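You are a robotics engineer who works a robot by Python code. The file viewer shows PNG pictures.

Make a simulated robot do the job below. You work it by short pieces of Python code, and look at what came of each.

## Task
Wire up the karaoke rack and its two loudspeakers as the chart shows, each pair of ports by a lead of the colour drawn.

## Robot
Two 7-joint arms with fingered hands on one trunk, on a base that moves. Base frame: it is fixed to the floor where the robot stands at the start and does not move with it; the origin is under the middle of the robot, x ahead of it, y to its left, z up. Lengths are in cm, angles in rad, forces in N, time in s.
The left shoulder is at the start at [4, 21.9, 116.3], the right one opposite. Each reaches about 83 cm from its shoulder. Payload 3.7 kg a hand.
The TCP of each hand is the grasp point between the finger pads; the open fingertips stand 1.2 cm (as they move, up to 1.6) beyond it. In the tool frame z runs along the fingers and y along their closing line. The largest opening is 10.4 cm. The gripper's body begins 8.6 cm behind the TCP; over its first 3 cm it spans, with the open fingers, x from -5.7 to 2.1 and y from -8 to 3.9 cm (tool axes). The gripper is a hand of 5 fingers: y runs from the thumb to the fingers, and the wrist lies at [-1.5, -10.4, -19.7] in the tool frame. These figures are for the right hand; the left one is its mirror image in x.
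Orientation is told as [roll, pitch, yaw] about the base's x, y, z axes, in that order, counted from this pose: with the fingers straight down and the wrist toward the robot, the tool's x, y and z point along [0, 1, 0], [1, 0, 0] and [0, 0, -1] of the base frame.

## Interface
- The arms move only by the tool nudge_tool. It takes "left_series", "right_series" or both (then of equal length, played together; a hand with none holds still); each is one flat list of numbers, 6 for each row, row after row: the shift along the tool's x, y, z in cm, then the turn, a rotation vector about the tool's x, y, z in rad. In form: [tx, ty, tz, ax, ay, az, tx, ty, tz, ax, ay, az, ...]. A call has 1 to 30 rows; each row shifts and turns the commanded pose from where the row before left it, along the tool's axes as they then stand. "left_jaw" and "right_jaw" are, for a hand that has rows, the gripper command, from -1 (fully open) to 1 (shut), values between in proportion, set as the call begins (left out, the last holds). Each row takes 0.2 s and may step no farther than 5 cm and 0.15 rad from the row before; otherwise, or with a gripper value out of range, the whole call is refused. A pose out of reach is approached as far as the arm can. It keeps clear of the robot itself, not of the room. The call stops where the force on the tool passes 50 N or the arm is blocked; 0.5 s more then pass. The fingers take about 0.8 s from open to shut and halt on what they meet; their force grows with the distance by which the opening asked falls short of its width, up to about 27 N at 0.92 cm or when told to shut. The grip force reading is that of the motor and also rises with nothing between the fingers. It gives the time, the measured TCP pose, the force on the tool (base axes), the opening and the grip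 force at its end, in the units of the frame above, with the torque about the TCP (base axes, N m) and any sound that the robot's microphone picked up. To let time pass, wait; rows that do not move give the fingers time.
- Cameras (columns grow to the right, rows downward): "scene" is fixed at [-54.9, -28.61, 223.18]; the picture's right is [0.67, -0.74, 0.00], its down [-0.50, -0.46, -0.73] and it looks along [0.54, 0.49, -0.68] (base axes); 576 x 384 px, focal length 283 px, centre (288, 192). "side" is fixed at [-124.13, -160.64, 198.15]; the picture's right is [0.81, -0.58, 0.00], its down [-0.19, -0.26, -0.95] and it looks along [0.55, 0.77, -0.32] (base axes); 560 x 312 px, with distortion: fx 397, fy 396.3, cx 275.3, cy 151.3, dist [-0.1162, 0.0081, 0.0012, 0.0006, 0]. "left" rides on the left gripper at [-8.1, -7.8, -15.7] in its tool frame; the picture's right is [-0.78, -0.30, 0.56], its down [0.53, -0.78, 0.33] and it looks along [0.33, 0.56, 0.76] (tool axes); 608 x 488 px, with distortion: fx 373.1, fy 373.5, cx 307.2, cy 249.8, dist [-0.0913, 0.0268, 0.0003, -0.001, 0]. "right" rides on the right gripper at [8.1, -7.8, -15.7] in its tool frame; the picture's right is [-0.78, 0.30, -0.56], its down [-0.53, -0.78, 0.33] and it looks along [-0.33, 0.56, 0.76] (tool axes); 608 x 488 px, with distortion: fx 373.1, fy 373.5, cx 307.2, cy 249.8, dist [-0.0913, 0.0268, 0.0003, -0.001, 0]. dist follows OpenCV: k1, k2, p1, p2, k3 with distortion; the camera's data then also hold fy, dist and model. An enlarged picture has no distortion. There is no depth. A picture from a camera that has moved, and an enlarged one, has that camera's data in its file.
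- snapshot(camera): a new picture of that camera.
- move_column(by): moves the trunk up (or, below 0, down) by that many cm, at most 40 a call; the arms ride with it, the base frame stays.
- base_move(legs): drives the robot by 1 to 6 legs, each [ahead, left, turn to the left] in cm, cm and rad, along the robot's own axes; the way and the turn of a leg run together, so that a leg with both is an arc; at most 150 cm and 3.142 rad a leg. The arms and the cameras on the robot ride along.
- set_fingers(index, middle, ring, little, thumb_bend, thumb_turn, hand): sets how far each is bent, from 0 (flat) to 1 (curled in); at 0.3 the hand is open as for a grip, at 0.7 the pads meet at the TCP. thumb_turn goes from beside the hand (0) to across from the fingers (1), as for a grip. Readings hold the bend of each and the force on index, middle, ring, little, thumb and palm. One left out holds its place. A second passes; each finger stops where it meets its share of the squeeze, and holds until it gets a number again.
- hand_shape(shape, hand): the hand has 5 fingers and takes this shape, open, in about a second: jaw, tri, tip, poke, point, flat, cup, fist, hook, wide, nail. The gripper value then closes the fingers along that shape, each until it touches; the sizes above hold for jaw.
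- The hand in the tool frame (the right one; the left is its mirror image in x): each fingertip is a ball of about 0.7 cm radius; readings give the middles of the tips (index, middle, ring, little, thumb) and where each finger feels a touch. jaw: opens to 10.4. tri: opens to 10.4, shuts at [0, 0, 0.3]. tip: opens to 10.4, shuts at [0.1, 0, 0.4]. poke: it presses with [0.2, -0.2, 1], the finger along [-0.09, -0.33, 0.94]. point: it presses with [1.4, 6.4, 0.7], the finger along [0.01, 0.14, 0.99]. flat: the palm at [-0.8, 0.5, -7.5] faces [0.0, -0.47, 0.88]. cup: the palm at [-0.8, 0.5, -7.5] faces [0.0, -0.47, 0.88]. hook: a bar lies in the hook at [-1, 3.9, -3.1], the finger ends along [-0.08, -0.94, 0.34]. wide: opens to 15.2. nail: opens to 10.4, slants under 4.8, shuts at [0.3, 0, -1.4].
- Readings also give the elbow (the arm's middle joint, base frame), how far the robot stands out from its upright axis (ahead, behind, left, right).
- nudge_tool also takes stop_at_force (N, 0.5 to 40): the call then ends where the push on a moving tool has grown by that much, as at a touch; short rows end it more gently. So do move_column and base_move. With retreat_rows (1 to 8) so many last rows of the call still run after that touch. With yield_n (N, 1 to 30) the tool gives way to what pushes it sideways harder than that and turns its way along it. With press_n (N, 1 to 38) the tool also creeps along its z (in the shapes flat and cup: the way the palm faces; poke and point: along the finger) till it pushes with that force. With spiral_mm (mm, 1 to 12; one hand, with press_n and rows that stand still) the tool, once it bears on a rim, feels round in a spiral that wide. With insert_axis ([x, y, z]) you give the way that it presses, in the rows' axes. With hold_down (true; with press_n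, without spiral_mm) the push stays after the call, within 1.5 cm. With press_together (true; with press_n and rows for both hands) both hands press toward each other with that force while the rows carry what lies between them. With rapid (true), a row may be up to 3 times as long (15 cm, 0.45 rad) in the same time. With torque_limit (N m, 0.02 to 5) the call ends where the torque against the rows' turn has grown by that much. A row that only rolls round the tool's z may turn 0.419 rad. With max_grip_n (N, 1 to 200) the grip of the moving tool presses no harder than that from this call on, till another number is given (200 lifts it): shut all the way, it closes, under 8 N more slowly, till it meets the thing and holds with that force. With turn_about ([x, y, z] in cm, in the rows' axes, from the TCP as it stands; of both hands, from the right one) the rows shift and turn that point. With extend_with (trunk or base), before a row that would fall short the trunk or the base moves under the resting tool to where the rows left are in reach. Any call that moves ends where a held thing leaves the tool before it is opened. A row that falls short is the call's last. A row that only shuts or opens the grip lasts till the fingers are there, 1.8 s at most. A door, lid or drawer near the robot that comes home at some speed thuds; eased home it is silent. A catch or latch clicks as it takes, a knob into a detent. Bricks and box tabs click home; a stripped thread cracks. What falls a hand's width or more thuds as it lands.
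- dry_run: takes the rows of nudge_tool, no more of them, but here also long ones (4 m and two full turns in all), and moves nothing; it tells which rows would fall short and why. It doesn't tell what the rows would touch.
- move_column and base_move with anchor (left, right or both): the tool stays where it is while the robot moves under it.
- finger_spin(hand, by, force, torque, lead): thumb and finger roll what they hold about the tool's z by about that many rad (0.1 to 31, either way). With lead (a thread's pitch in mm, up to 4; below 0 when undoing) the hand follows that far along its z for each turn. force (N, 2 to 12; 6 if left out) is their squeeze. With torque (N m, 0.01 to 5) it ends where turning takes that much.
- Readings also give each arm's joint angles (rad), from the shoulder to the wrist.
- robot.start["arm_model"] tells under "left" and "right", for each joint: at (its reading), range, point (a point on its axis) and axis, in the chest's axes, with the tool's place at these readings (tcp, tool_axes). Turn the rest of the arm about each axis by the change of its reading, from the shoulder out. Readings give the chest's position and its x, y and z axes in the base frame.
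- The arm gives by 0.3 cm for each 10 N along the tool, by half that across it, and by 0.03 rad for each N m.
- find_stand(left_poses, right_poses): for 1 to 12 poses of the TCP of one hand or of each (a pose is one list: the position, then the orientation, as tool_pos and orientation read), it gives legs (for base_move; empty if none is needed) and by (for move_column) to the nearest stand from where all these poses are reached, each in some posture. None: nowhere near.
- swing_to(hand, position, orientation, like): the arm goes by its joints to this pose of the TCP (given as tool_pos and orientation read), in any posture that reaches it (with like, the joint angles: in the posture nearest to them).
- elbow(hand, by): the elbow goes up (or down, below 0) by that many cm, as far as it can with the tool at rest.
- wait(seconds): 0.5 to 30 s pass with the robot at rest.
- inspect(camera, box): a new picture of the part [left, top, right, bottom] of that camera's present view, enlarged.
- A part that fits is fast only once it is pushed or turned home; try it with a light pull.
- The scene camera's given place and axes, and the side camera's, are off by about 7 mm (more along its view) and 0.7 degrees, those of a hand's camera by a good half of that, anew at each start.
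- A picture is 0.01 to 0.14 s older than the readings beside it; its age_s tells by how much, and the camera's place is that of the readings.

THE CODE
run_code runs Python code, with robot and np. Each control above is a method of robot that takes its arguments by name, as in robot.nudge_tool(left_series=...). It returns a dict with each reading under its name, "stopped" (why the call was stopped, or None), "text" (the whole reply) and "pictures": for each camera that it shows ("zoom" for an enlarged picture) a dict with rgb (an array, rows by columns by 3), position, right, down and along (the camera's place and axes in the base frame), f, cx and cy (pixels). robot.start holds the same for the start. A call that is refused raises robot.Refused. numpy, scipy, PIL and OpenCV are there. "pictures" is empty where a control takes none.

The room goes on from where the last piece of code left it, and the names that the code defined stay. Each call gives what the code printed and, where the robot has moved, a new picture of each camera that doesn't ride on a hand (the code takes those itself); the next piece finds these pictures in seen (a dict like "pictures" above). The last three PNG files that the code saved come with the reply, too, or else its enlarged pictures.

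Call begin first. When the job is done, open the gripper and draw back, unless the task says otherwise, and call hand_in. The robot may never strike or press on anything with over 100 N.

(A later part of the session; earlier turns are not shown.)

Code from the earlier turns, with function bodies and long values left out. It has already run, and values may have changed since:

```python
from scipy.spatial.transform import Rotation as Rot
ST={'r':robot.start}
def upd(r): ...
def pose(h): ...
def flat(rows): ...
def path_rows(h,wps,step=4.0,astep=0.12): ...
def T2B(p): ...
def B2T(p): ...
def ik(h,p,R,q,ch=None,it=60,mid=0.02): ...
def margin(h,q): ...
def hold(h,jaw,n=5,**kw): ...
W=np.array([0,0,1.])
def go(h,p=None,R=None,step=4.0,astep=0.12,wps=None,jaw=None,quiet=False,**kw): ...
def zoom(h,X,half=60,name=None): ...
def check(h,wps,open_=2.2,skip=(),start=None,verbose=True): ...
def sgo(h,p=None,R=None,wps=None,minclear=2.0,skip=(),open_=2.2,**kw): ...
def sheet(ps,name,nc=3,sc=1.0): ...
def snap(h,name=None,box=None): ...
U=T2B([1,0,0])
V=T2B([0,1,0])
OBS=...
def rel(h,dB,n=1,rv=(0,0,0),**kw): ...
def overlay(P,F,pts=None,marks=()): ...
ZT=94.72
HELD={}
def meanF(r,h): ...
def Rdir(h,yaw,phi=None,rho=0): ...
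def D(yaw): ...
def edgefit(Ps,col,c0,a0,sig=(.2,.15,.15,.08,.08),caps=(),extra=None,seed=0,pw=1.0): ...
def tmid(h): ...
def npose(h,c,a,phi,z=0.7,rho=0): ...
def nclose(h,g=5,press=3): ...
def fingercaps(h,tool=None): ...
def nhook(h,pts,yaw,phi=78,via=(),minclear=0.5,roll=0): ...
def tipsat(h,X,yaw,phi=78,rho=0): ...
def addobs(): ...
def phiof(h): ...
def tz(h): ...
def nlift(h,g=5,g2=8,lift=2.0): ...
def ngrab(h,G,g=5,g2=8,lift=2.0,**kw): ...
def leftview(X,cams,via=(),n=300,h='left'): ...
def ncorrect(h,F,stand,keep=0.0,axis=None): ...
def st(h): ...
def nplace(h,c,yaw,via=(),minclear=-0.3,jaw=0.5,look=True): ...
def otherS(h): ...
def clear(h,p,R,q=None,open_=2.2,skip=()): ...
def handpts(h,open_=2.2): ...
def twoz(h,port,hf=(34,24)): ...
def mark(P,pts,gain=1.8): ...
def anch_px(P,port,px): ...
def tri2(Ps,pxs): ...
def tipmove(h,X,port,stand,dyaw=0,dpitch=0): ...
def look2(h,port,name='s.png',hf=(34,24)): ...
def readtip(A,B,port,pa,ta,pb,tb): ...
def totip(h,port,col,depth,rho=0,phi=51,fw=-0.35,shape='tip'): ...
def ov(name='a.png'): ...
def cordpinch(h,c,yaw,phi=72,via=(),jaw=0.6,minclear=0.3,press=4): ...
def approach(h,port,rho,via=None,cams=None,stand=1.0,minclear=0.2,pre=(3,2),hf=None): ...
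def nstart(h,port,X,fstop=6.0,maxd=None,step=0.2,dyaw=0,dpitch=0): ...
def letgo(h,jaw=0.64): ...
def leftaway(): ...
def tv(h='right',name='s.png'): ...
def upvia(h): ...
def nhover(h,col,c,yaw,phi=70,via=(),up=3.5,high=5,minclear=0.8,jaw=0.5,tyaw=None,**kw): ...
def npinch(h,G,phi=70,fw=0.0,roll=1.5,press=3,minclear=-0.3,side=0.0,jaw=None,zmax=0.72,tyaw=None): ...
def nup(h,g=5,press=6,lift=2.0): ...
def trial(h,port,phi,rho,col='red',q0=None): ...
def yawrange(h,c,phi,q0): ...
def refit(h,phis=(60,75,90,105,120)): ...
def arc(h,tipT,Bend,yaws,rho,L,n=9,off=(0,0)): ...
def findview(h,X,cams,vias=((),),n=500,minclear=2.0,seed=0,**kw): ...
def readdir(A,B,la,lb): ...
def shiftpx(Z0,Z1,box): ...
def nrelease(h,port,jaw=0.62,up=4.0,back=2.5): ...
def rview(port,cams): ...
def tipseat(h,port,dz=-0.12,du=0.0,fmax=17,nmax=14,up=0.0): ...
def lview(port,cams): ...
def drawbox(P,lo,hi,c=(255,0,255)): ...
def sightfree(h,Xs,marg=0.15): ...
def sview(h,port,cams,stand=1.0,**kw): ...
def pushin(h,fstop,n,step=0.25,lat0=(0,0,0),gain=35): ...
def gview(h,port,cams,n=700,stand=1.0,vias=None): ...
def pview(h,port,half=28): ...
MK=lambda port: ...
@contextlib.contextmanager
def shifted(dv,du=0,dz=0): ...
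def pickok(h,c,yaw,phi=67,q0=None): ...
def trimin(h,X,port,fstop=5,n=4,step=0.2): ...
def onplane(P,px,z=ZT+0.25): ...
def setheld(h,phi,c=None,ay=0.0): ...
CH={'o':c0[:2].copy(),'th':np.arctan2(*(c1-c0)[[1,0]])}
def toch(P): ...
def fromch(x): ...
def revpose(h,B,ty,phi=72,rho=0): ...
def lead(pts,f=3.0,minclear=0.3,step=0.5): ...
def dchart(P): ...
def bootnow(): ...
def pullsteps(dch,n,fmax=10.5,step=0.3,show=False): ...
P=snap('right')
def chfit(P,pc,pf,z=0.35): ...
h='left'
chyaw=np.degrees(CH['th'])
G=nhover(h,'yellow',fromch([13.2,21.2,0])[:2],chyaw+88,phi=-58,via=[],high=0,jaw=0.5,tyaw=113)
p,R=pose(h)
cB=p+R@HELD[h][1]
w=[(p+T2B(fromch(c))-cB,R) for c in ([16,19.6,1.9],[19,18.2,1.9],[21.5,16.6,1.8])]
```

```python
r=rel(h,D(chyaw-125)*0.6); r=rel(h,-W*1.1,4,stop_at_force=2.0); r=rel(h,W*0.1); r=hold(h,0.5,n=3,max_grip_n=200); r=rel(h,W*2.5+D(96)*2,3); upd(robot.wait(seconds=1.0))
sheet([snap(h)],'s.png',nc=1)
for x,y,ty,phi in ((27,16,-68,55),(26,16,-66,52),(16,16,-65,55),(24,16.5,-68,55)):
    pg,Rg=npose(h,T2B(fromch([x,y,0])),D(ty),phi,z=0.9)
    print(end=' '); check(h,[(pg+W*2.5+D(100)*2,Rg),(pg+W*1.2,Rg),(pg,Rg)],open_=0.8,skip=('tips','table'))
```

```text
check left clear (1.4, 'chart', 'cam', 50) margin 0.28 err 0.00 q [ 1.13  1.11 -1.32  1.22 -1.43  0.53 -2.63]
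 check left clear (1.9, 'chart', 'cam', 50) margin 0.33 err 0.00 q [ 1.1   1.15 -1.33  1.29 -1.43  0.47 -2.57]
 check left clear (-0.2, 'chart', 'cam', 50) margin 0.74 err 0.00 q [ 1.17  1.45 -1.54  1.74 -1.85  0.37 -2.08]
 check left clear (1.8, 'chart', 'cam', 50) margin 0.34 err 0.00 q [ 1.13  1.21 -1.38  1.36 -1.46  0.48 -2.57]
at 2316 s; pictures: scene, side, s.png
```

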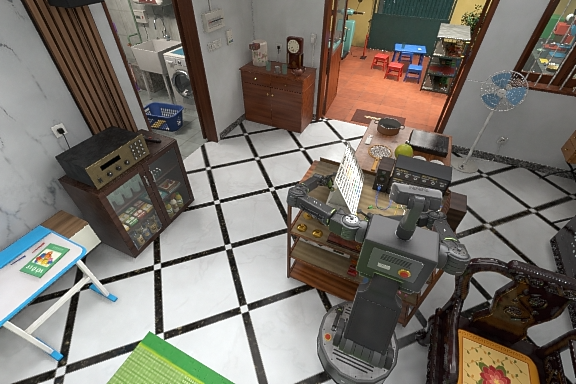

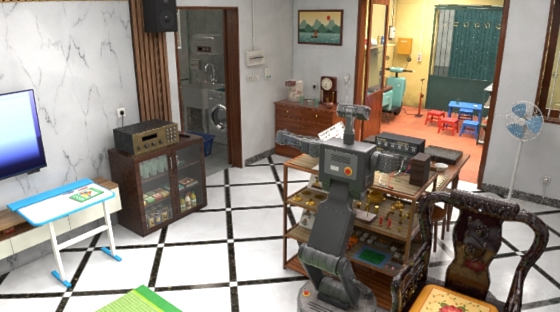

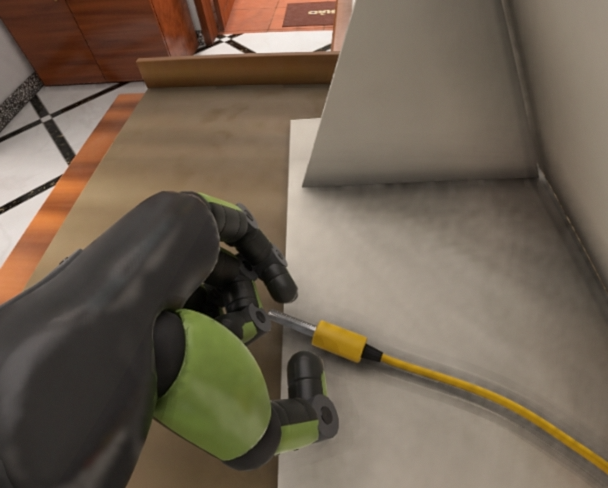

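```python
r=hold(h,1,n=4,max_grip_n=14); upd(robot.wait(seconds=0.5))
pg,Rg=npose(h,T2B(fromch([26.5,16.0,0])),D(-66),53,z=0.9,rho=-2)
sgo(h,wps=[(pg+W*2.8+D(100)*2,Rg),(pg+W*1.0,Rg)],open_=0.8,skip=('tips','table'),minclear=1.2,quiet=True)
r=rel(h,-W*1.7,6,stop_at_force=3); tz(h)
r=hold(h,1,n=8,max_grip_n=14,press_n=24,insert_axis=[float(x) for x in Rg.T@(-W)],hold_down=True); r=upd(robot.wait(seconds=0.5)); tz(h)
print(bootnow()); lead([((-3.6,-1.8,1.2),82)],f=4)
pullsteps([-1,0.35,0],10,step=0.45,fmax=11)
P=snap('right'); sheet([snap('left'),P],'s.png',nc=2)
```

```text
tips z-ZT [0.82 0.88] F [ 1.6 -0.1  0.9] [0.1, 0.0, 0.1, 0.0, 0.0, 0.0] None
  tips z-ZT [0.73 0.81] F [-5.1 -2.  23.9] [0.0, 0.0, 0.8, 5.5, 34.5, 0.0] [None, None, [3.36, 1.66, -2.97], [4.74, 1.03, -3.96], [-0.18, -0.69, -0.95]]
[-3.09 -2.83  1.36]
(-3.6, -1.8, 1.2) FR [ 0.5 -0.1 -0.3] FL [-4.7 -2.2 23.6] fing 9.6 0.14 0.8 
[-3.8 -1.4  1.1] |F| 2.8 [ 2.6  0.7 -0.5] FL [-6.  -2.3 24.3] fing 20.8 20.4 0.6 []
[-4.2 -1.4  1.1] |F| 3.5 [ 3.3  1.1 -0.4] FL [-6.  -2.7 24.7] fing 21.9 20.0 0.6 []
[-4.7 -1.3  1.1] |F| 4.6 [ 4.1  1.9 -0.6] FL [-6.5 -2.4 25. ] fing 22.5 19.5 0.59 []
[-5.  -1.3  1.1] |F| 5.8 [ 5.5  1.7 -0.5] FL [-6.7 -2.6 25.2] fing 23.1 19.2 0.57 []
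[-5.4 -1.1  1.1] |F| 6.6 [ 6.3  2.  -0.3] FL [-6.7 -2.2 25.2] fing 27.3 20.2 0.57 []
[-5.8 -1.   1. ] |F| 7.1 [ 6.6  2.2 -1.1] FL [-6.6 -1.1 24.3] fing 25.0 19.6 0.57 []
[-6.1 -0.7  1. ] |F| 6.5 [ 6.2  2.1 -0.4] FL [-6.4 -1.5 24.2] fing 24.4 18.8 0.57 []
[-6.8 -0.6  1. ] |F| 4.3 [ 3.9  1.4 -1. ] FL [-5.2 -1.1 23.2] fing 23.7 19.6 0.63 []
[-6.9 -0.4  1. ] |F| 7.1 [ 6.7  2.1 -0.9] FL [-6.1 -1.2 24.1] fing 24.9 19.6 0.63 []
[-7.5 -0.4  1. ] |F| 5.8 [ 5.5  1.8 -1. ] FL [-5.7 -1.  24. ] fing 24.2 20.1 0.65 []
at 2338 s; pictures: scene, side, s.png
```

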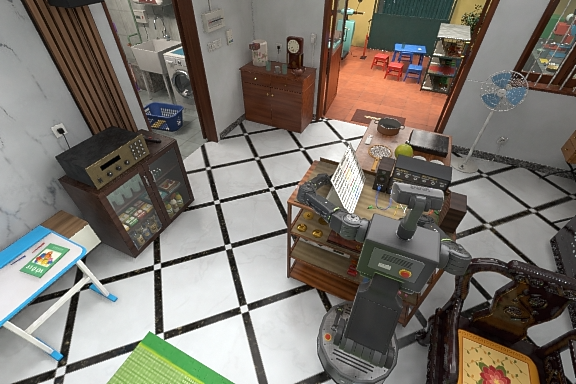

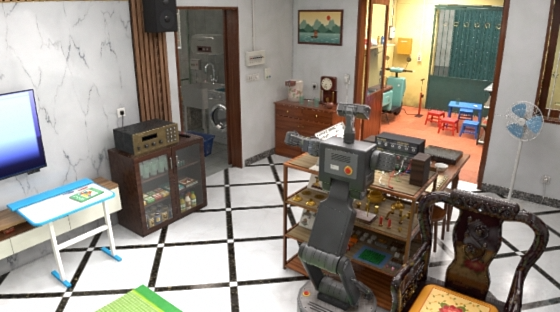

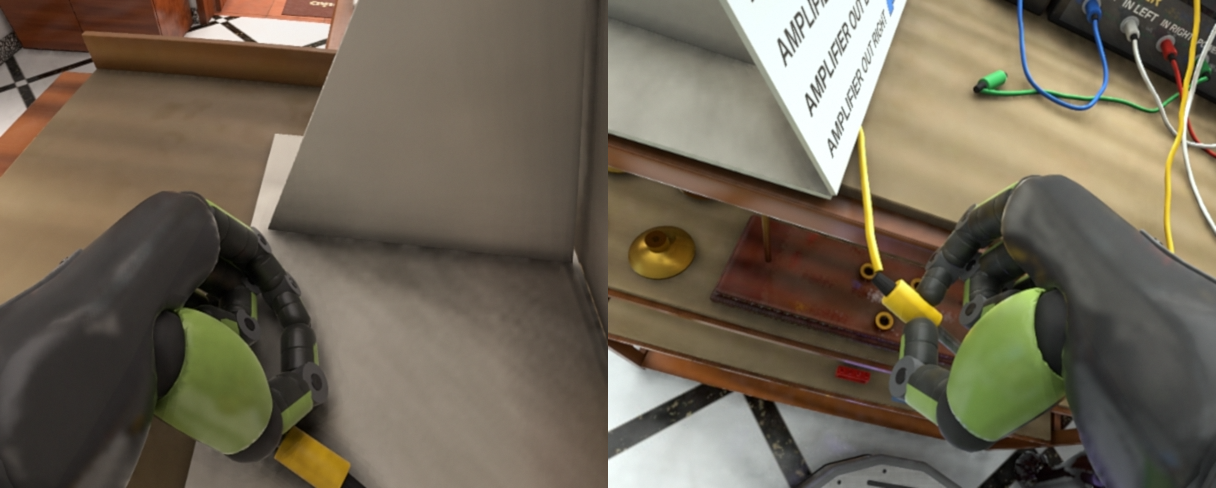

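```python
chfit(P,(227,194),(299,3)); print(toch(onplane(P,(253,127),ZT+0.5)),bootnow(),toch(onplane(P,(270,268),ZT+1.1)))
for k in range(6):
    r=upd(robot.wait(seconds=0.5)); F=meanF(r,'right'); print(B2T(F))
    if F@D(18)<0.8: break
    r=rel('right',D(18)*0.3)
h='left'; r=rel(h,W*3+D(90)*3,3); hold(h,-0.7,n=5,max_grip_n=200); r=upd(robot.wait(seconds=0.5)); print(r['left_fingertips'])
Pl=snap(h); P=snap('right'); sheet([Pl,P],'s.png',nc=2)
```

```text
chart [57.5  3.1] 0.7
[[ 5.39 -0.08  0.5 ]] [-5.2  -3.62  1.03] [[-3.96 -3.09  1.1 ]]
[ 5.7   1.76 -1.31]
[ 4.24  1.2  -0.72]
[ 3.14  1.3  -0.32]
[-0.02 -0.12  0.04]
[[-0.39, 4.18, 0.52], [0.95, -0.41, -5.26], [2.34, -0.57, -6.09], [3.63, -0.63, -6.65], [-0.52, -4.43, 0.38]]
at 2347 s; pictures: scene, side, s.png
```

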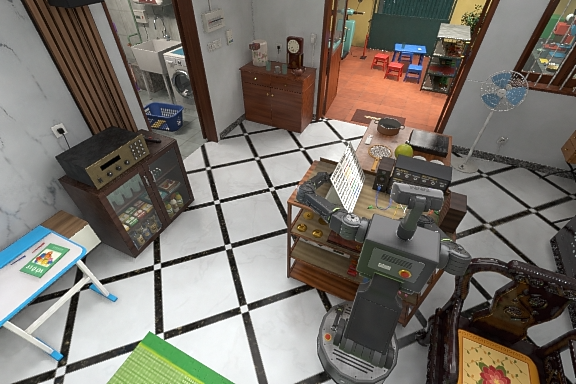

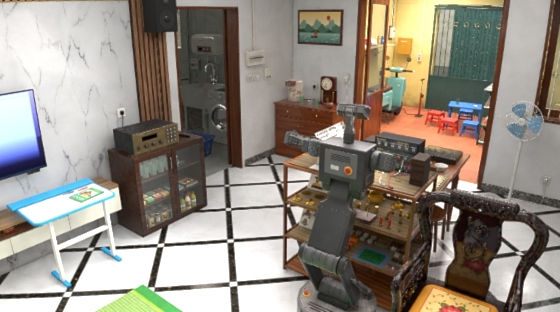

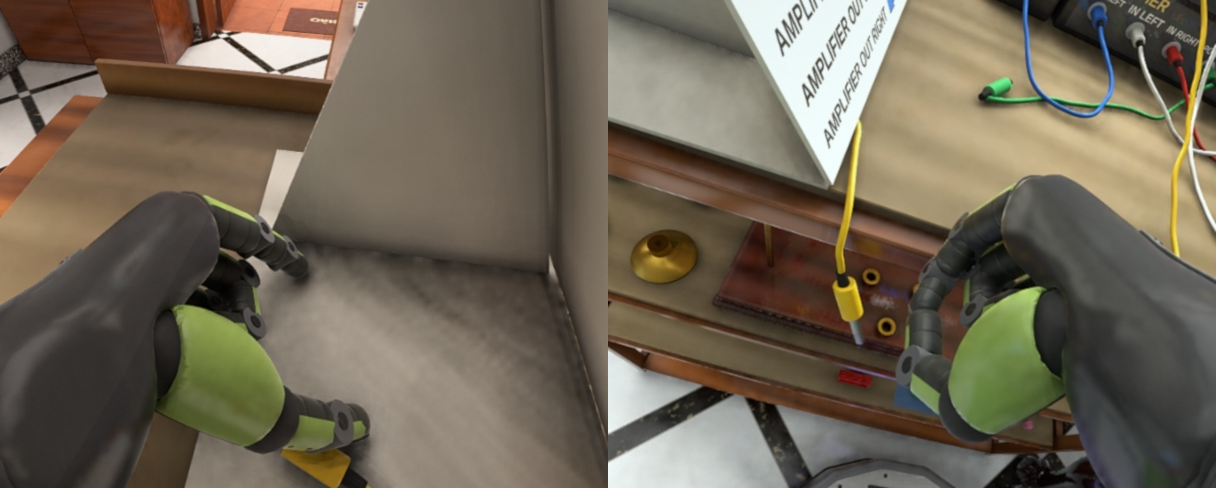

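```python
print(B2T(np.r_[ST['r']['robot x, y, heading'][:2],0]), ST['r']['stands out'])
Ssc=seen['scene']; print('green mat',[onplane(Ssc,q,0).round(0) for q in ((150,332),(232,384),(107,384))], 'table legs',[onplane(Ssc,q,0).round(0) for q in ((290,277),(405,325))])
chyaw=np.degrees(CH['th']); qr=np.array([1.9,0.4,-2.0,1.9,-1.7,1.5,-0.4]); ql=np.array(ST['r']['left_joint angles'])
def reach(h,p,R,q0):
    q,e,a=ik(h,p,R,q0,it=60,mid=0.05); return round(float(margin(h,q)),2) if e+20*a<0.3 else -1
for dv,du in ((15,-5),(20,-5),(25,-5),(25,-10),(30,-5),(20,0),(28,0)):
  with shifted(dv,du):
    out=[]
    for c in ((-6,-3,-2),(-7,-2,1),(-14,0,1),(-14,5,2),(-12,12,18),(-8,18,30)):
        out.append([reach('right',T2B(fromch(c))+W*(-1.4),Rdir('right',y,np.radians(75)),qr) for y in (15,40)])
    Rg=Rdir('left',-85,np.radians(55)); print(dv,du,out,'left',reach('left',T2B(fromch([23,16,1])),Rg,ql),reach('left',T2B(fromch([23,16,1])),Rdir('left',-70,np.radians(55)),ql))
```

```text
[ 24.31 -22.78   0.  ] [67.1, 29.4, 56.1, 28.4]
green mat [array([-29., 119.,   0.]), array([-31.,  44.,   0.]), array([-67., 120.,   0.])] table legs [array([58., 43.,  0.]), array([ 58., -54.,   0.])]
15 -5 [[0.02, 0.09], [-1, 0.05], [-1, -1], [-1, -1], [-1, -1], [-1, -1]] left 0.33 0.82
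20 -5 [[0.13, 0.19], [0.09, 0.15], [-1, -1], [-1, -1], [-1, -1], [-1, -1]] left 0.58 0.64
25 -5 [[0.24, 0.31], [0.21, 0.26], [0.04, 0.06], [-1, -1], [-1, -1], [-1, -1]] left 0.85 0.5
25 -10 [[0.31, 0.4], [0.27, 0.37], [0.13, 0.18], [0.02, 0.08], [-1, 0.06], [-1, -1]] left 0.57 0.67
30 -5 [[0.37, 0.19], [0.33, 0.15], [0.14, 0.09], [0.04, 0.06], [0.04, 0.13], [-1, 0.12]] left 0.84 0.41
20 0 [[0.06, 0.09], [0.02, 0.05], [-1, -1], [-1, -1], [-1, -1], [-1, -1]] left 0.79 0.52
28 0 [[0.22, 0.16], [0.18, 0.12], [-1, -1], [-1, -1], [-1, 0.02], [-1, 0.03]] left 0.71 0.34
at 2347 s; pictures: none, as the robot has not moved
```

```python
qr=np.array(ST['r']['right_joint angles']); print(qr)
print(B2T(Rdir('right',0,np.radians(90),50)).T if False else [B2T(Rdir('right',0,np.radians(90),50)[:,i]) for i in range(3)])
for rho in (20,35,50,65,80):
  for phi in (70,90,110):
    row=[]
    for y in (10,30):
        R=Rdir('right',y,np.radians(phi),rho)
        row.append([reach('right',T2B(c)-R@np.array([0.3,-0.2,-1.4]),R,qr) for c in ((52,0,93),(50,2,96),(44,4,96),(45,8,97))])
    print(rho,phi,row)
```

```text
[ 1.17 -0.28 -1.71  1.84 -2.65  1.85 -0.88]
[array([1., 0., 0.]), array([ 0.  , -0.64, -0.77]), array([ 0.  ,  0.77, -0.64])]
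20 70 [[-1, -1, -1, -1], [-1, -1, -1, -1]]
20 90 [[-1, -1, -1, -1], [-1, -1, -1, -1]]
20 110 [[-1, -1, -1, -1], [-1, -1, -1, -1]]
35 70 [[-1, -1, -1, -1], [0.04, -1, -1, -1]]
35 90 [[0.02, -1, -1, -1], [0.03, -1, -1, -1]]
35 110 [[-1, -1, -1, -1], [-1, -1, -1, -1]]
50 70 [[0.11, 0.03, -1, -1], [0.21, 0.13, -1, -1]]
50 90 [[0.2, 0.12, -1, -1], [0.2, 0.13, 0.02, -1]]
50 110 [[0.17, 0.11, 0.02, -1], [0.09, 0.03, -1, -1]]
65 70 [[0.28, 0.18, 0.03, -1], [0.38, 0.29, 0.16, 0.05]]
65 90 [[0.36, 0.28, 0.16, 0.05], [0.35, 0.28, 0.18, 0.06]]
65 110 [[0.33, 0.26, 0.18, 0.06], [0.22, 0.17, 0.1, -1]]
80 70 [[0.23, 0.26, 0.17, 0.09], [0.51, 0.43, 0.32, 0.2]]
80 90 [[0.5, 0.42, 0.32, 0.2], [0.45, 0.4, 0.32, 0.19]]
80 110 [[0.45, 0.39, 0.31, 0.19], [0.31, 0.27, 0.22, 0.08]]
at 2347 s; pictures: none, as the robot has not moved
```

```python
h='right'; Z1=zoom(h,T2B([52,-0.5,93]),70)
p,R=pose(h); R2=Rdir(h,18,np.radians(85),72)
w=[(p-V*5+W*5,R),(T2B([52,-9,101]),Rot.from_matrix(R).as_matrix()@Rot.from_rotvec(Rot.from_matrix(R.T@R2).as_rotvec()*0.5).as_matrix()),(T2B([51,-7,97]),R2)]
check(h,w,open_=2.2,skip=('tips',))
print(robot.dry_run(right_series=flat(path_rows(h,w,4,0.14)[:30]))['text'][:500])
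```

```text
check right clear (2.4, 'table', 'hand', 5) margin 0.11 err 0.00 q [ 1.24  0.28 -1.63  2.08 -1.95  0.98  0.02]
every row is in reach
right fingertips at the last pose, as now bent (base frame): [[51.9, 7.4, 97.2], [52.8, 3.2, 99.0], [51.6, 1.8, 99.4], [50.7, 0.9, 99.7], [51.5, 7.4, 98.2]]
at 2349 s; pictures: scene, side, 2885_zoom.png
```

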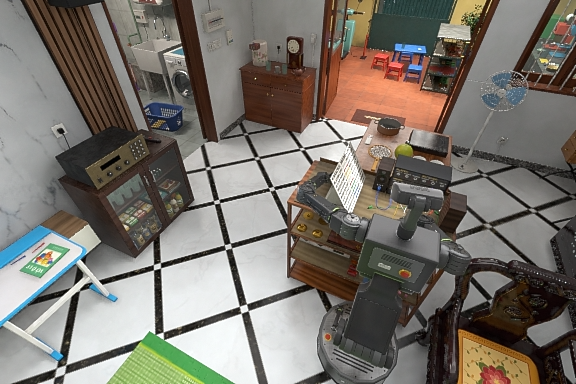

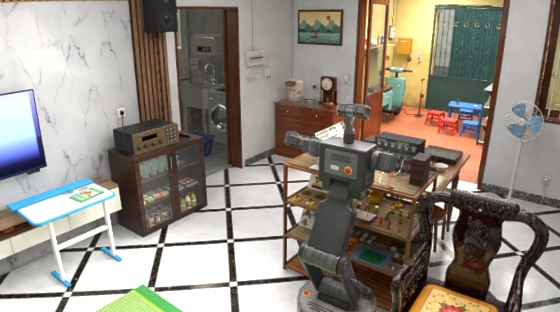

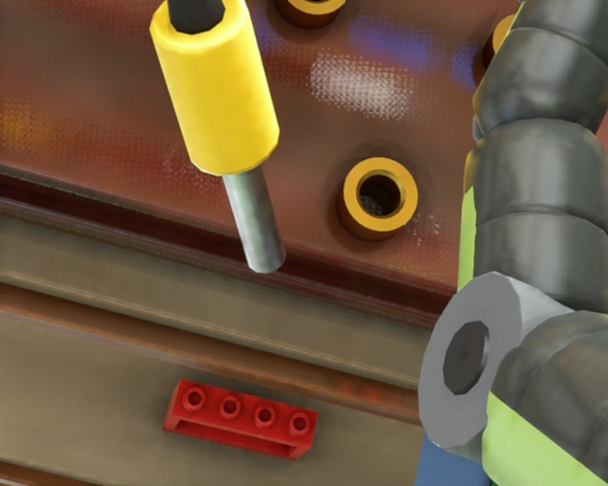

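```python
P1=snap(h); Z1=zoom(h,T2B([53.5,0.8,93.5]),90)
sgo(h,wps=w,open_=2.2,skip=('tips',),minclear=1.5,quiet=True,step=2,astep=0.08); hold(h,0.45,n=4,max_grip_n=200); upd(robot.wait(seconds=0.5))
Z2=zoom(h,T2B([53.5,0.8,93.5]),70); sheet([mark(Z1,[],1),mark(Z2,[],1),snap(h)],'s.png',nc=3)
```

```text
at 2360 s; pictures: scene, side, s.png
```

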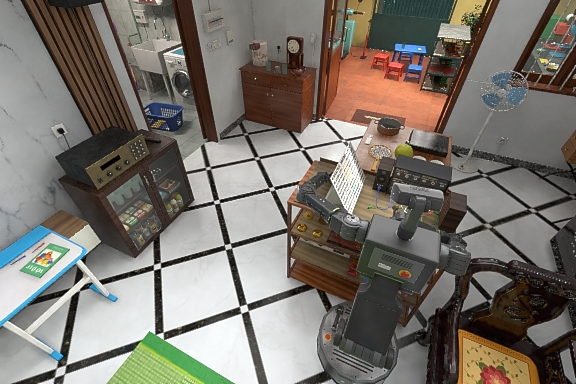

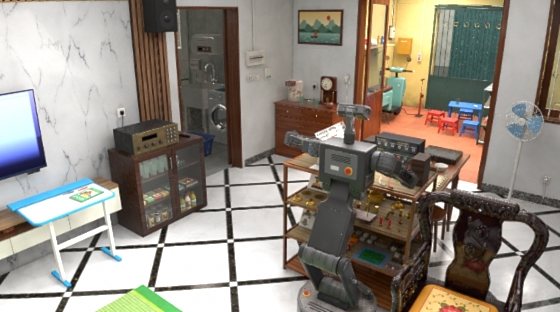

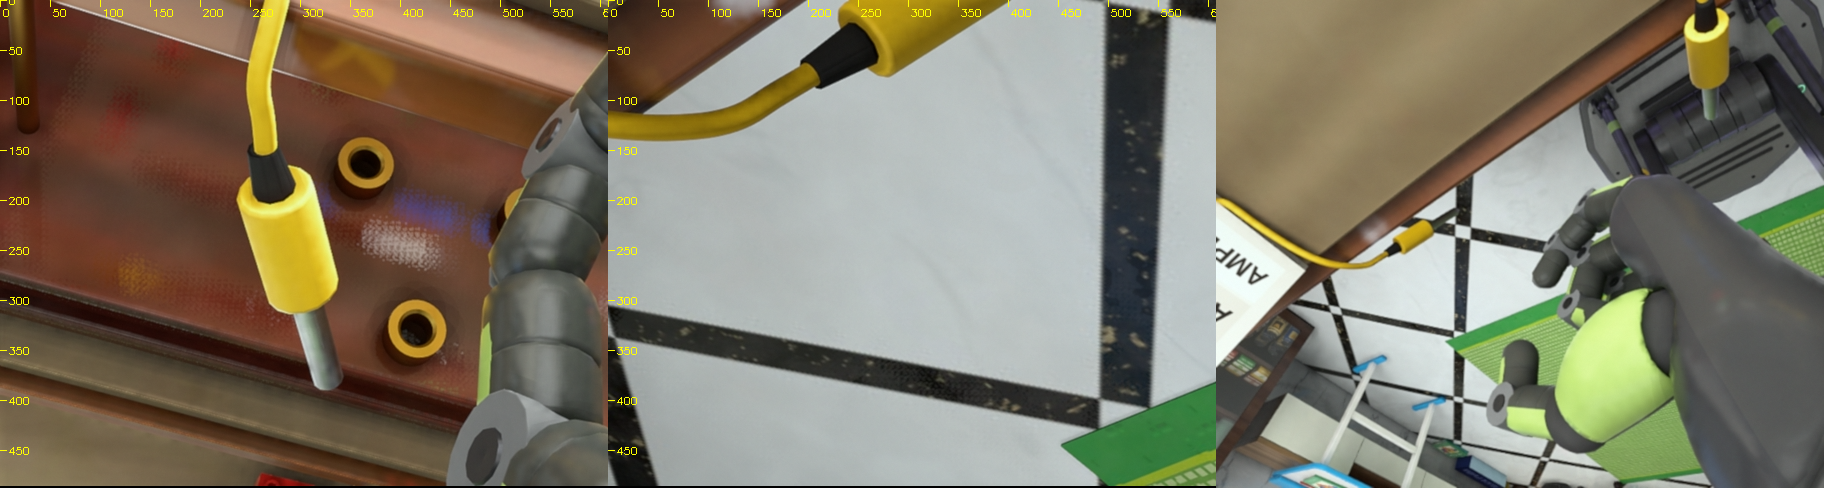

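```python
P2=snap(h); Xb,res=tri2([Z1,Z2],[(265,153),(203,76)]); print(B2T(Xb),res)
Xt,res=tri2([Z1,P2],[(328,381),(241,213)]); print(B2T(Xt),res)
a=(Xt-Xb)/np.linalg.norm(Xt-Xb); print(B2T(a),np.linalg.norm(Xt-Xb))
Z2=zoom(h,Xb+a*3,60); F=edgefit([Z1,Z2],'yellow',Xb+a*2.3,a,sig=(.2,.2,.2,.08,.08)); print(B2T(F['c']),B2T(F['a']),F['inl'])
sheet([overlay(Z1,F),overlay(Z2,F)],'s.png',nc=2); print(OBS['table'])
```

```text
[55.85  1.93 91.27] [0.045, 0.045]
[53.83 -0.76 85.86] [0.02, 0.02]
[-0.32 -0.42 -0.85] 6.378113938459486
[55.2   0.99 89.23] [-0.3  -0.42 -0.86] [(0.5, 109), (0.61, 113)]
([57.3, -55, 60], [107, 44, 94.72])
at 2360 s; pictures: s.png
```

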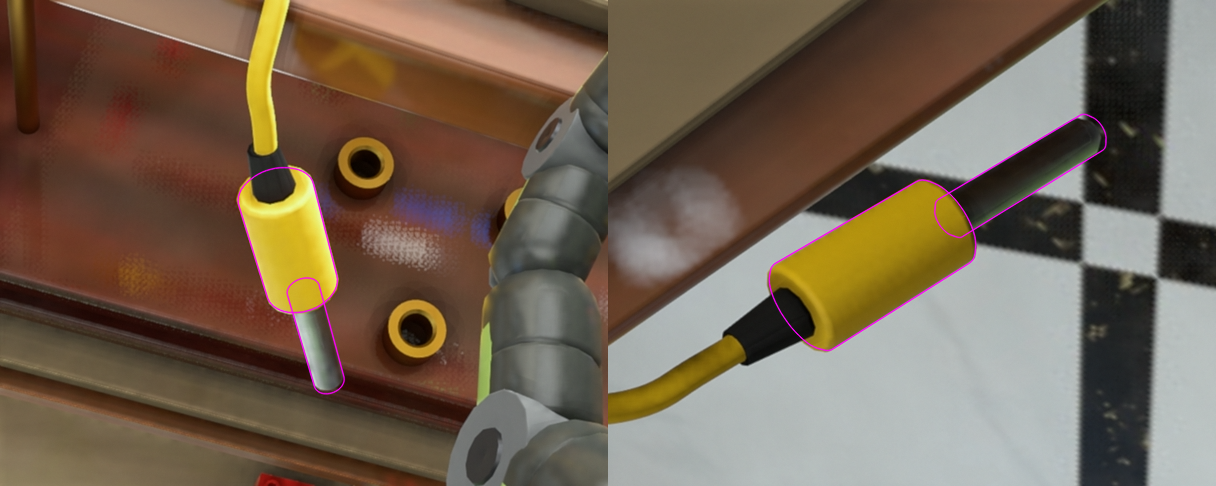

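```python
sgo('right',wps=[(T2B([52,-12,104]),R2),(T2B([58,-25,118]),Rdir('right',30,np.radians(70),30)),(T2B([62,-40,124]),Rdir('right',20,np.radians(65),0))],quiet=True,minclear=1.5)
def toppose(o,yaw,x=21.5,phi=75,depth=1.8,dz=0,lean=-30):
    old=dict(CH); CH['o']=np.array(o,float); CH['th']=np.radians(yaw)
    p=T2B(fromch([x,15.25-0.5*depth+0.15,26.4-0.866*depth+dz])); CH.update(old); return p,Rdir('left',yaw,np.radians(phi),lean)
ql=np.array([2.1,1.1,-1.75,1.6,-1.65,1.7,-0.7])
for phi in (62,75,88):
    print(phi,[reach('left',*toppose(o,y,phi=phi,dz=dz),ql) for o,y,dz in (((57.5,3.1),0.7,0),((57.5,3.1),0.7,5),((64,2),20,5),((70,1),40,5),((70,1),40,0),((60.5,11.2),0,0),((60.5,11.2),0,5))])
```

```text
Traceback (most recent call last):
  File "code349", line 1, in <module>
    sgo('right',wps=[(T2B([52,-12,104]),R2),(T2B([58,-25,118]),Rdir('right',30,np.radians(70),30)),(T2B([62,-40,124]),Rdir('right',20,np.radians(65),0))],quiet=True,minclear=1.5)
    ~~~^^^^^^^^^^^^^^^^^^^^^^^^^^^^^^^^^^^^^^^^^^^^^^^^^^^^^^^^^^^^^^^^^^^^^^^^^^^^^^^^^^^^^^^^^^^^^^^^^^^^^^^^^^^^^^^^^^^^^^^^^^^^^^^^^^^^^^^^^^^^^^^^^^^^^^^^^^^^^^^^^^^^^^^^^^^
  File "code32", line 50, in sgo
    if c['clear'][0]<minclear or c['err']>0.5: raise RuntimeError('unsafe path %s %s margin %.2f err %.2f q %s'%(h,c['clear'],c['margin'],c['err'],c['end'][2]))
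                                               ^^^^^^^^^^^^^^^^^^^^^^^^^^^^^^^^^^^^^^^^^^^^^^^^^^^^^^^^^^^^^^^^^^^^^^^^^^^^^^^^^^^^^^^^^^^^^^^^^^^^^^^^^^^^^^^^^
RuntimeError: unsafe path right (1.1, 'chair', 'arm', 56) margin 0.18 err 0.00 q [ 2.56  0.65 -1.85  2.25 -1.38  1.82 -0.37]
at 2360 s; pictures: none, as the robot has not moved
```

```python
print(B2T(ST['r']['right_elbow']),clear('right',*pose('right'),np.array(ST['r']['right_joint angles']),2.2),OBS['chair'],OBS['chairarm'])
for w in ([(T2B([54,-8,104]),Rdir('right',50,np.radians(75),40)),(T2B([60,-15,112]),Rdir('right',70,np.radians(68),5)),(T2B([64,-30,120]),Rdir('right',50,np.radians(65),0))],
          [(T2B([54,-7,106]),R2),(T2B([60,-12,114]),Rdir('right',60,np.radians(68),20)),(T2B([64,-30,120]),Rdir('right',50,np.radians(65),0))]):
    check('right',w)
```

```text
[ 54.69 -51.04 105.11] (2.7, 'table', 'hand', 7) ([41, -115, 0], [63, -59, 106]) ([0, -115, 0], [61, -57, 72])
check right clear (2.4, 'table', 'hand', 5) margin 0.23 err 0.00 q [ 2.33  0.56 -1.74  2.28 -1.65  1.58 -0.61]
check right clear (3.1, 'table', 'hand', 5) margin 0.23 err 0.00 q [ 2.33  0.56 -1.74  2.28 -1.65  1.58 -0.61]
at 2360 s; pictures: none, as the robot has not moved
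```

```python
sgo('right',wps=w,quiet=True,minclear=1.5,step=2.5,astep=0.08)
def toppose(o,yaw,x=21.5,phi=75,depth=1.8,dz=0,lean=-30):
    old=dict(CH); CH['o']=np.array(o,float); CH['th']=np.radians(yaw)
    p=T2B(fromch([x,15.25-0.5*depth+0.15,26.4-0.866*depth+dz])); CH.update(old); return p,Rdir('left',yaw,np.radians(phi),lean)
ql=np.array([2.1,1.1,-1.75,1.6,-1.65,1.7,-0.7])
for phi in (55,65,75,88):
    print(phi,[reach('left',*toppose(o,y,phi=phi,dz=dz),ql) for o,y,dz in (((57.5,3.1),0.7,0),((57.5,3.1),0.7,5),((64,2),20,5),((70,1),40,5),((70,1),40,0),((60.5,11.2),0,0),((60.5,11.2),0,5))])
```

```text
55 [0.46, 0.39, 0.32, 0.2, 0.26, 0.54, 0.46]
65 [0.38, 0.32, 0.27, 0.18, 0.24, 0.45, 0.37]
75 [0.31, 0.24, 0.2, 0.14, 0.2, 0.35, 0.27]
88 [0.2, 0.12, 0.08, 0.04, 0.12, -1, -1]
at 2365 s; pictures: scene, side
```

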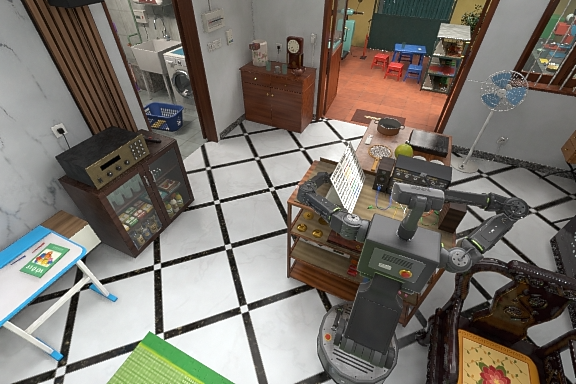

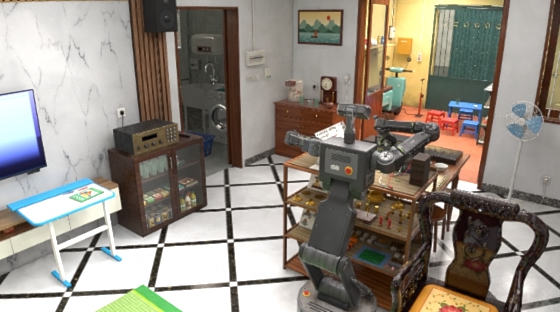

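```python
h='left'; hold(h,0.3,n=4,max_grip_n=200); p,R=pose(h)
tB=T2B(fromch([0,0.5,0.866]))-T2B(fromch([0,0,0])); xB=D(chyaw); nB=np.cross(xB,tB)
pt_,Rtop=toppose(CH['o'],chyaw,phi=62)
w=[(p+W*5+V*9-U*3,R),(T2B([76,34,116]),Rdir(h,-50,np.radians(58),-10)),(T2B([73,29,129]),Rdir(h,-15,np.radians(58),-25)),(pt_+tB*8-xB*2,Rtop)]
check(h,w,open_=3)
sgo(h,wps=w,quiet=True,open_=3,minclear=1.0,step=2.5,astep=0.08)
upd(robot.hand_shape(shape='tri',hand=h)); hold(h,0.2,n=4,max_grip_n=200); upd(robot.wait(seconds=0.5))
P=snap(h); mk=[(T2B(fromch([x,15.25,26.4])),(0,255,255)) for x in (14,18,22,26,30,34,43)]+[(T2B(fromch([x,0,0.3])),(255,0,255)) for x in (0,10,18,26,34,43)]
S=robot.inspect(camera='scene',box=[290,125,410,225])['pictures']['zoom']
sheet([mark(P,mk,1.0),mark(S,mk,1.0)],'s.png',nc=2); print(ST['r']['left_fingertips'])
```

```text
check left clear (1.9, 'table', 'hand', 32) margin 0.08 err 0.00 q [ 2.12  1.1  -1.58  1.37 -1.69  1.76 -1.09]
[[-0.85, 2.84, 0.44], [0.95, 2.84, 0.42], [2.51, -0.68, -5.44], [3.67, -0.75, -6.08], [-0.01, -2.91, 0.28]]
at 2376 s; pictures: scene, side, s.png
```

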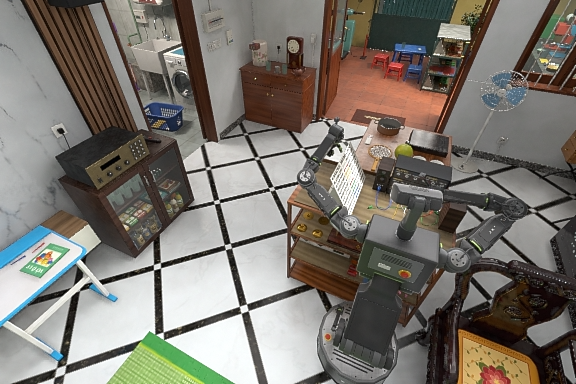

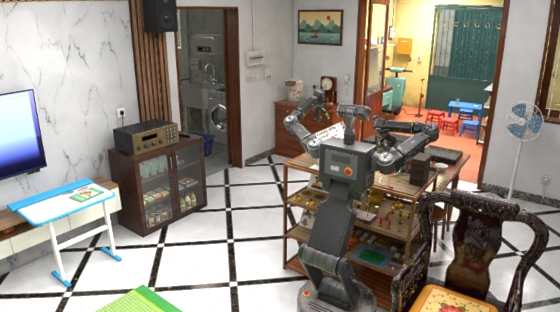

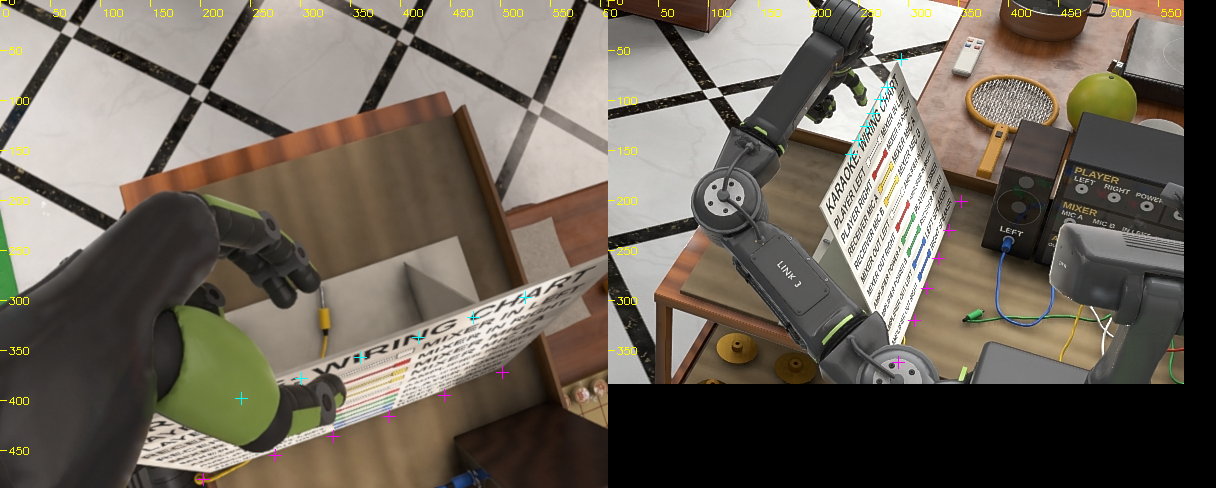

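```python
chfit(P,(207,472),(531,344)); chyaw=np.degrees(CH['th'])
print(toch(onplane(P,(300,372),ZT+26.4)),toch(onplane(P,(596,262),ZT+26.4)))
tB=T2B(fromch([0,0.5,0.866]))-T2B(fromch([0,0,0])); xB=D(chyaw); nB=np.cross(xB,tB)
pt_,Rtop=toppose(CH['o'],chyaw,phi=62,depth=2.0)
sgo(h,pt_+tB*5,Rtop,quiet=True,open_=3,minclear=0.5); r=rel(h,-tB*5,6,stop_at_force=2.0); print(r['stopped'])
r=hold(h,0.7,n=3); r=hold(h,1,n=5,max_grip_n=200); r=upd(robot.wait(seconds=0.7)); print(r['left_finger forces'],r['left_fingertips'],B2T(meanF(r,h)))
Z1=snap(h)
r=rel(h,W*1.5,4); r=upd(robot.wait(seconds=1.0)); print(r['left_finger forces'],B2T(meanF(r,h)),B2T(r['left_torque']))
S=robot.inspect(camera='scene',box=[290,125,410,225])['pictures']['zoom']; sheet([Z1,snap(h),S],'s.png',nc=3)
```

```text
chart [58.3  3.9] 2.4
[[17.73 14.31 26.4 ]] [[39.66 13.8  26.4 ]]
None
[14.7, 11.4, 0.1, 0.1, 26.2, 0.0] [[-0.67, 0.45, 0.32], [0.6, 0.55, 0.2], [2.47, -0.47, -6.65], [3.67, -0.57, -7.06], [0.0, -0.67, 0.27]] [0.88 0.28 2.3 ]
[11.0, 13.2, 0.0, 0.1, 23.3, 0.1] [ 0.01 -0.2  -2.34] [0.03 0.04 0.02]
at 2387 s; pictures: scene, side, s.png
```

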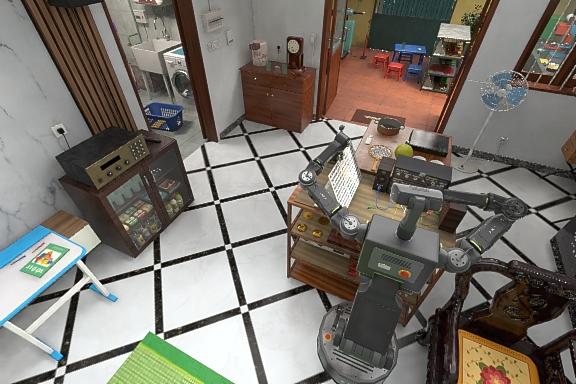

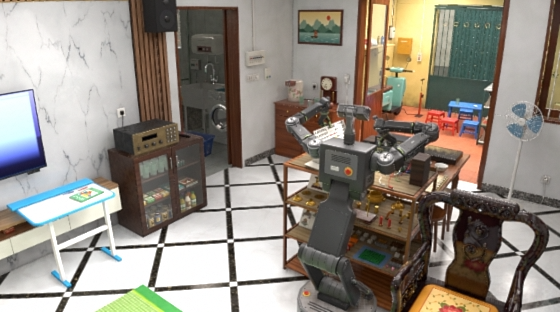

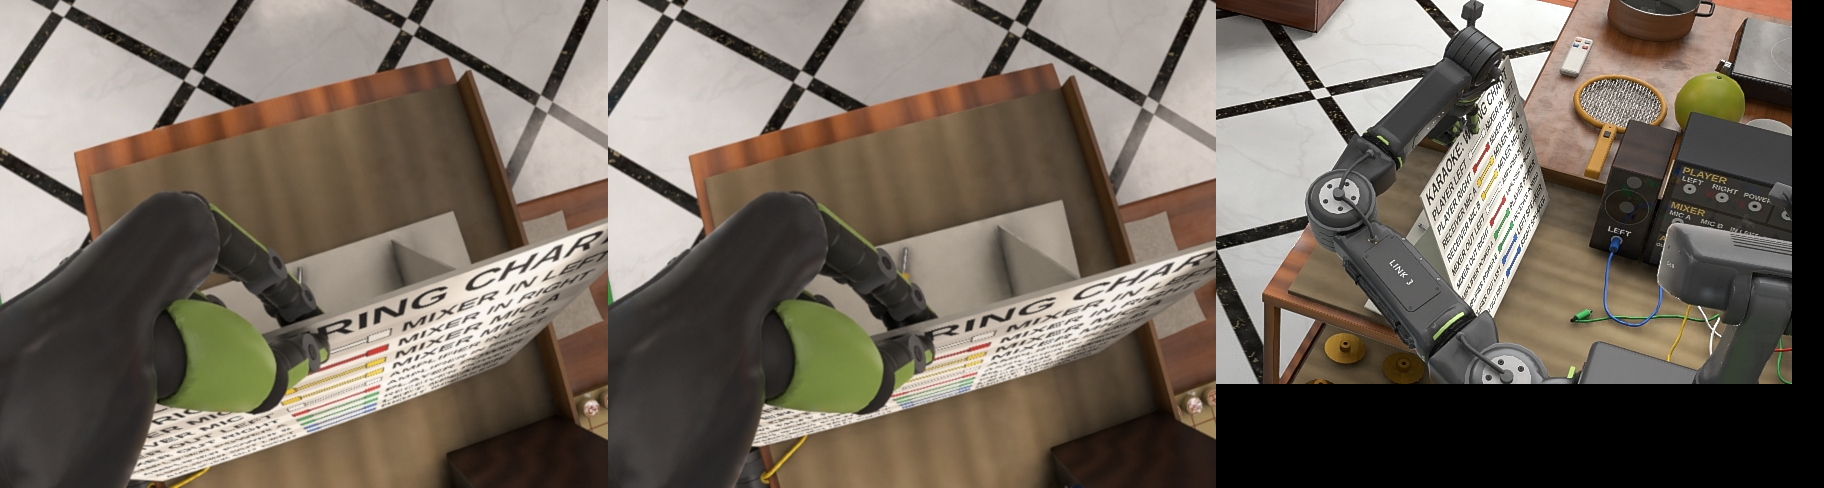

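```python
r=rel(h,W*2.5,5); r=upd(robot.wait(seconds=1.0)); print(r['left_finger forces'],B2T(meanF(r,h)),B2T(r['left_torque']))
P0=snap(h)
w=[toppose(o,y,phi=62,depth=2.0,dz=4) for o,y in (((62,3),8),((66,0.5),20),((70,-2),31),((73,-3.5),40))]
c=check(h,w,open_=1,skip=('tips','chart')); 
r=go(h,wps=w[:2],step=0.7,astep=0.025,quiet=True,stop_at_force=2.5); r=upd(robot.wait(seconds=1.0)); print(r['left_finger forces'],B2T(meanF(r,h)),B2T(r['left_torque']))
S=robot.inspect(camera='scene',box=[290,125,410,225])['pictures']['zoom']; sheet([P0,snap(h),S],'s.png',nc=3)
```

```text
[12.0, 13.6, 0.1, 0.0, 24.9, 0.0] [-0.47 -0.21 -2.95] [0.11 0.02 0.  ]
check left clear (25.9, 'spkL', 'hand', 9) margin 0.21 err 0.00 q [ 2.18  0.88 -1.86  1.29 -1.69  1.8  -0.33]
[11.0, 14.5, 0.0, 0.0, 24.5, 0.0] [-0.58 -0.05 -2.7 ] [ 0.12  0.08 -0.04]
at 2395 s; pictures: scene, side, s.png
```

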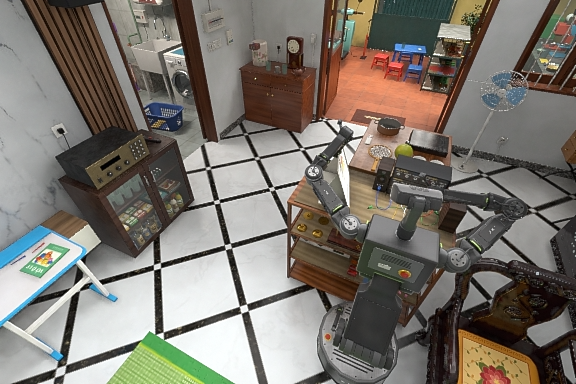

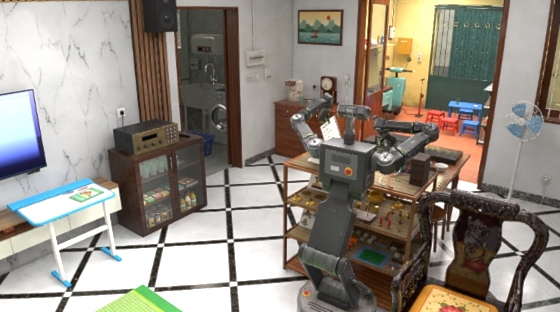

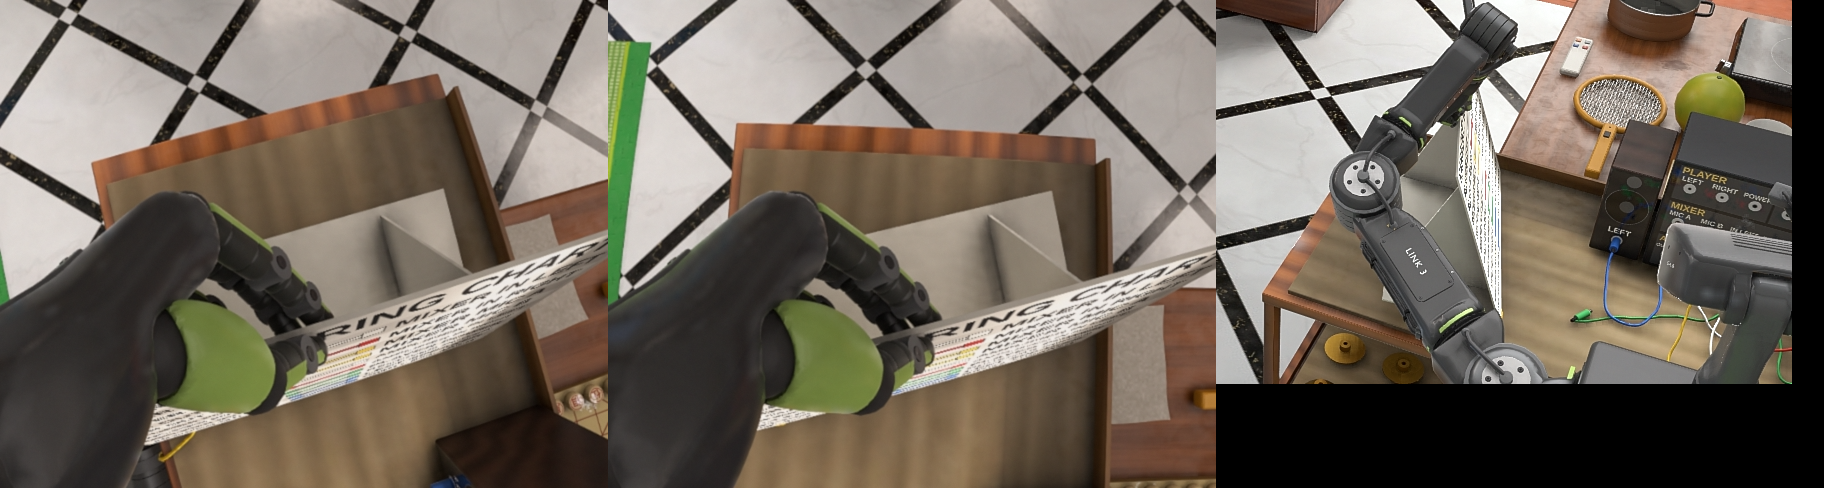

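```python
r=go(h,wps=w[2:],step=0.7,astep=0.025,quiet=True,stop_at_force=2.5); r=upd(robot.wait(seconds=1.0)); print(r['left_finger forces'],B2T(meanF(r,h)),B2T(r['left_torque']))
sgo('right',T2B([62,-18,108]),Rdir('right',105,np.radians(62),0),quiet=True,minclear=1.5,skip=('chart',)); upd(robot.wait(seconds=0.5))
S=robot.inspect(camera='scene',box=[290,125,410,225])['pictures']['zoom']; P=snap('right'); sheet([mark(P,[],1.0),snap(h),S],'s.png',nc=3)
```

```text
[12.1, 14.8, 0.0, 0.1, 27.2, 0.0] [-0.68  0.01 -2.9 ] [ 0.11  0.12 -0.07]
at 2404 s; pictures: scene, side, s.png
```

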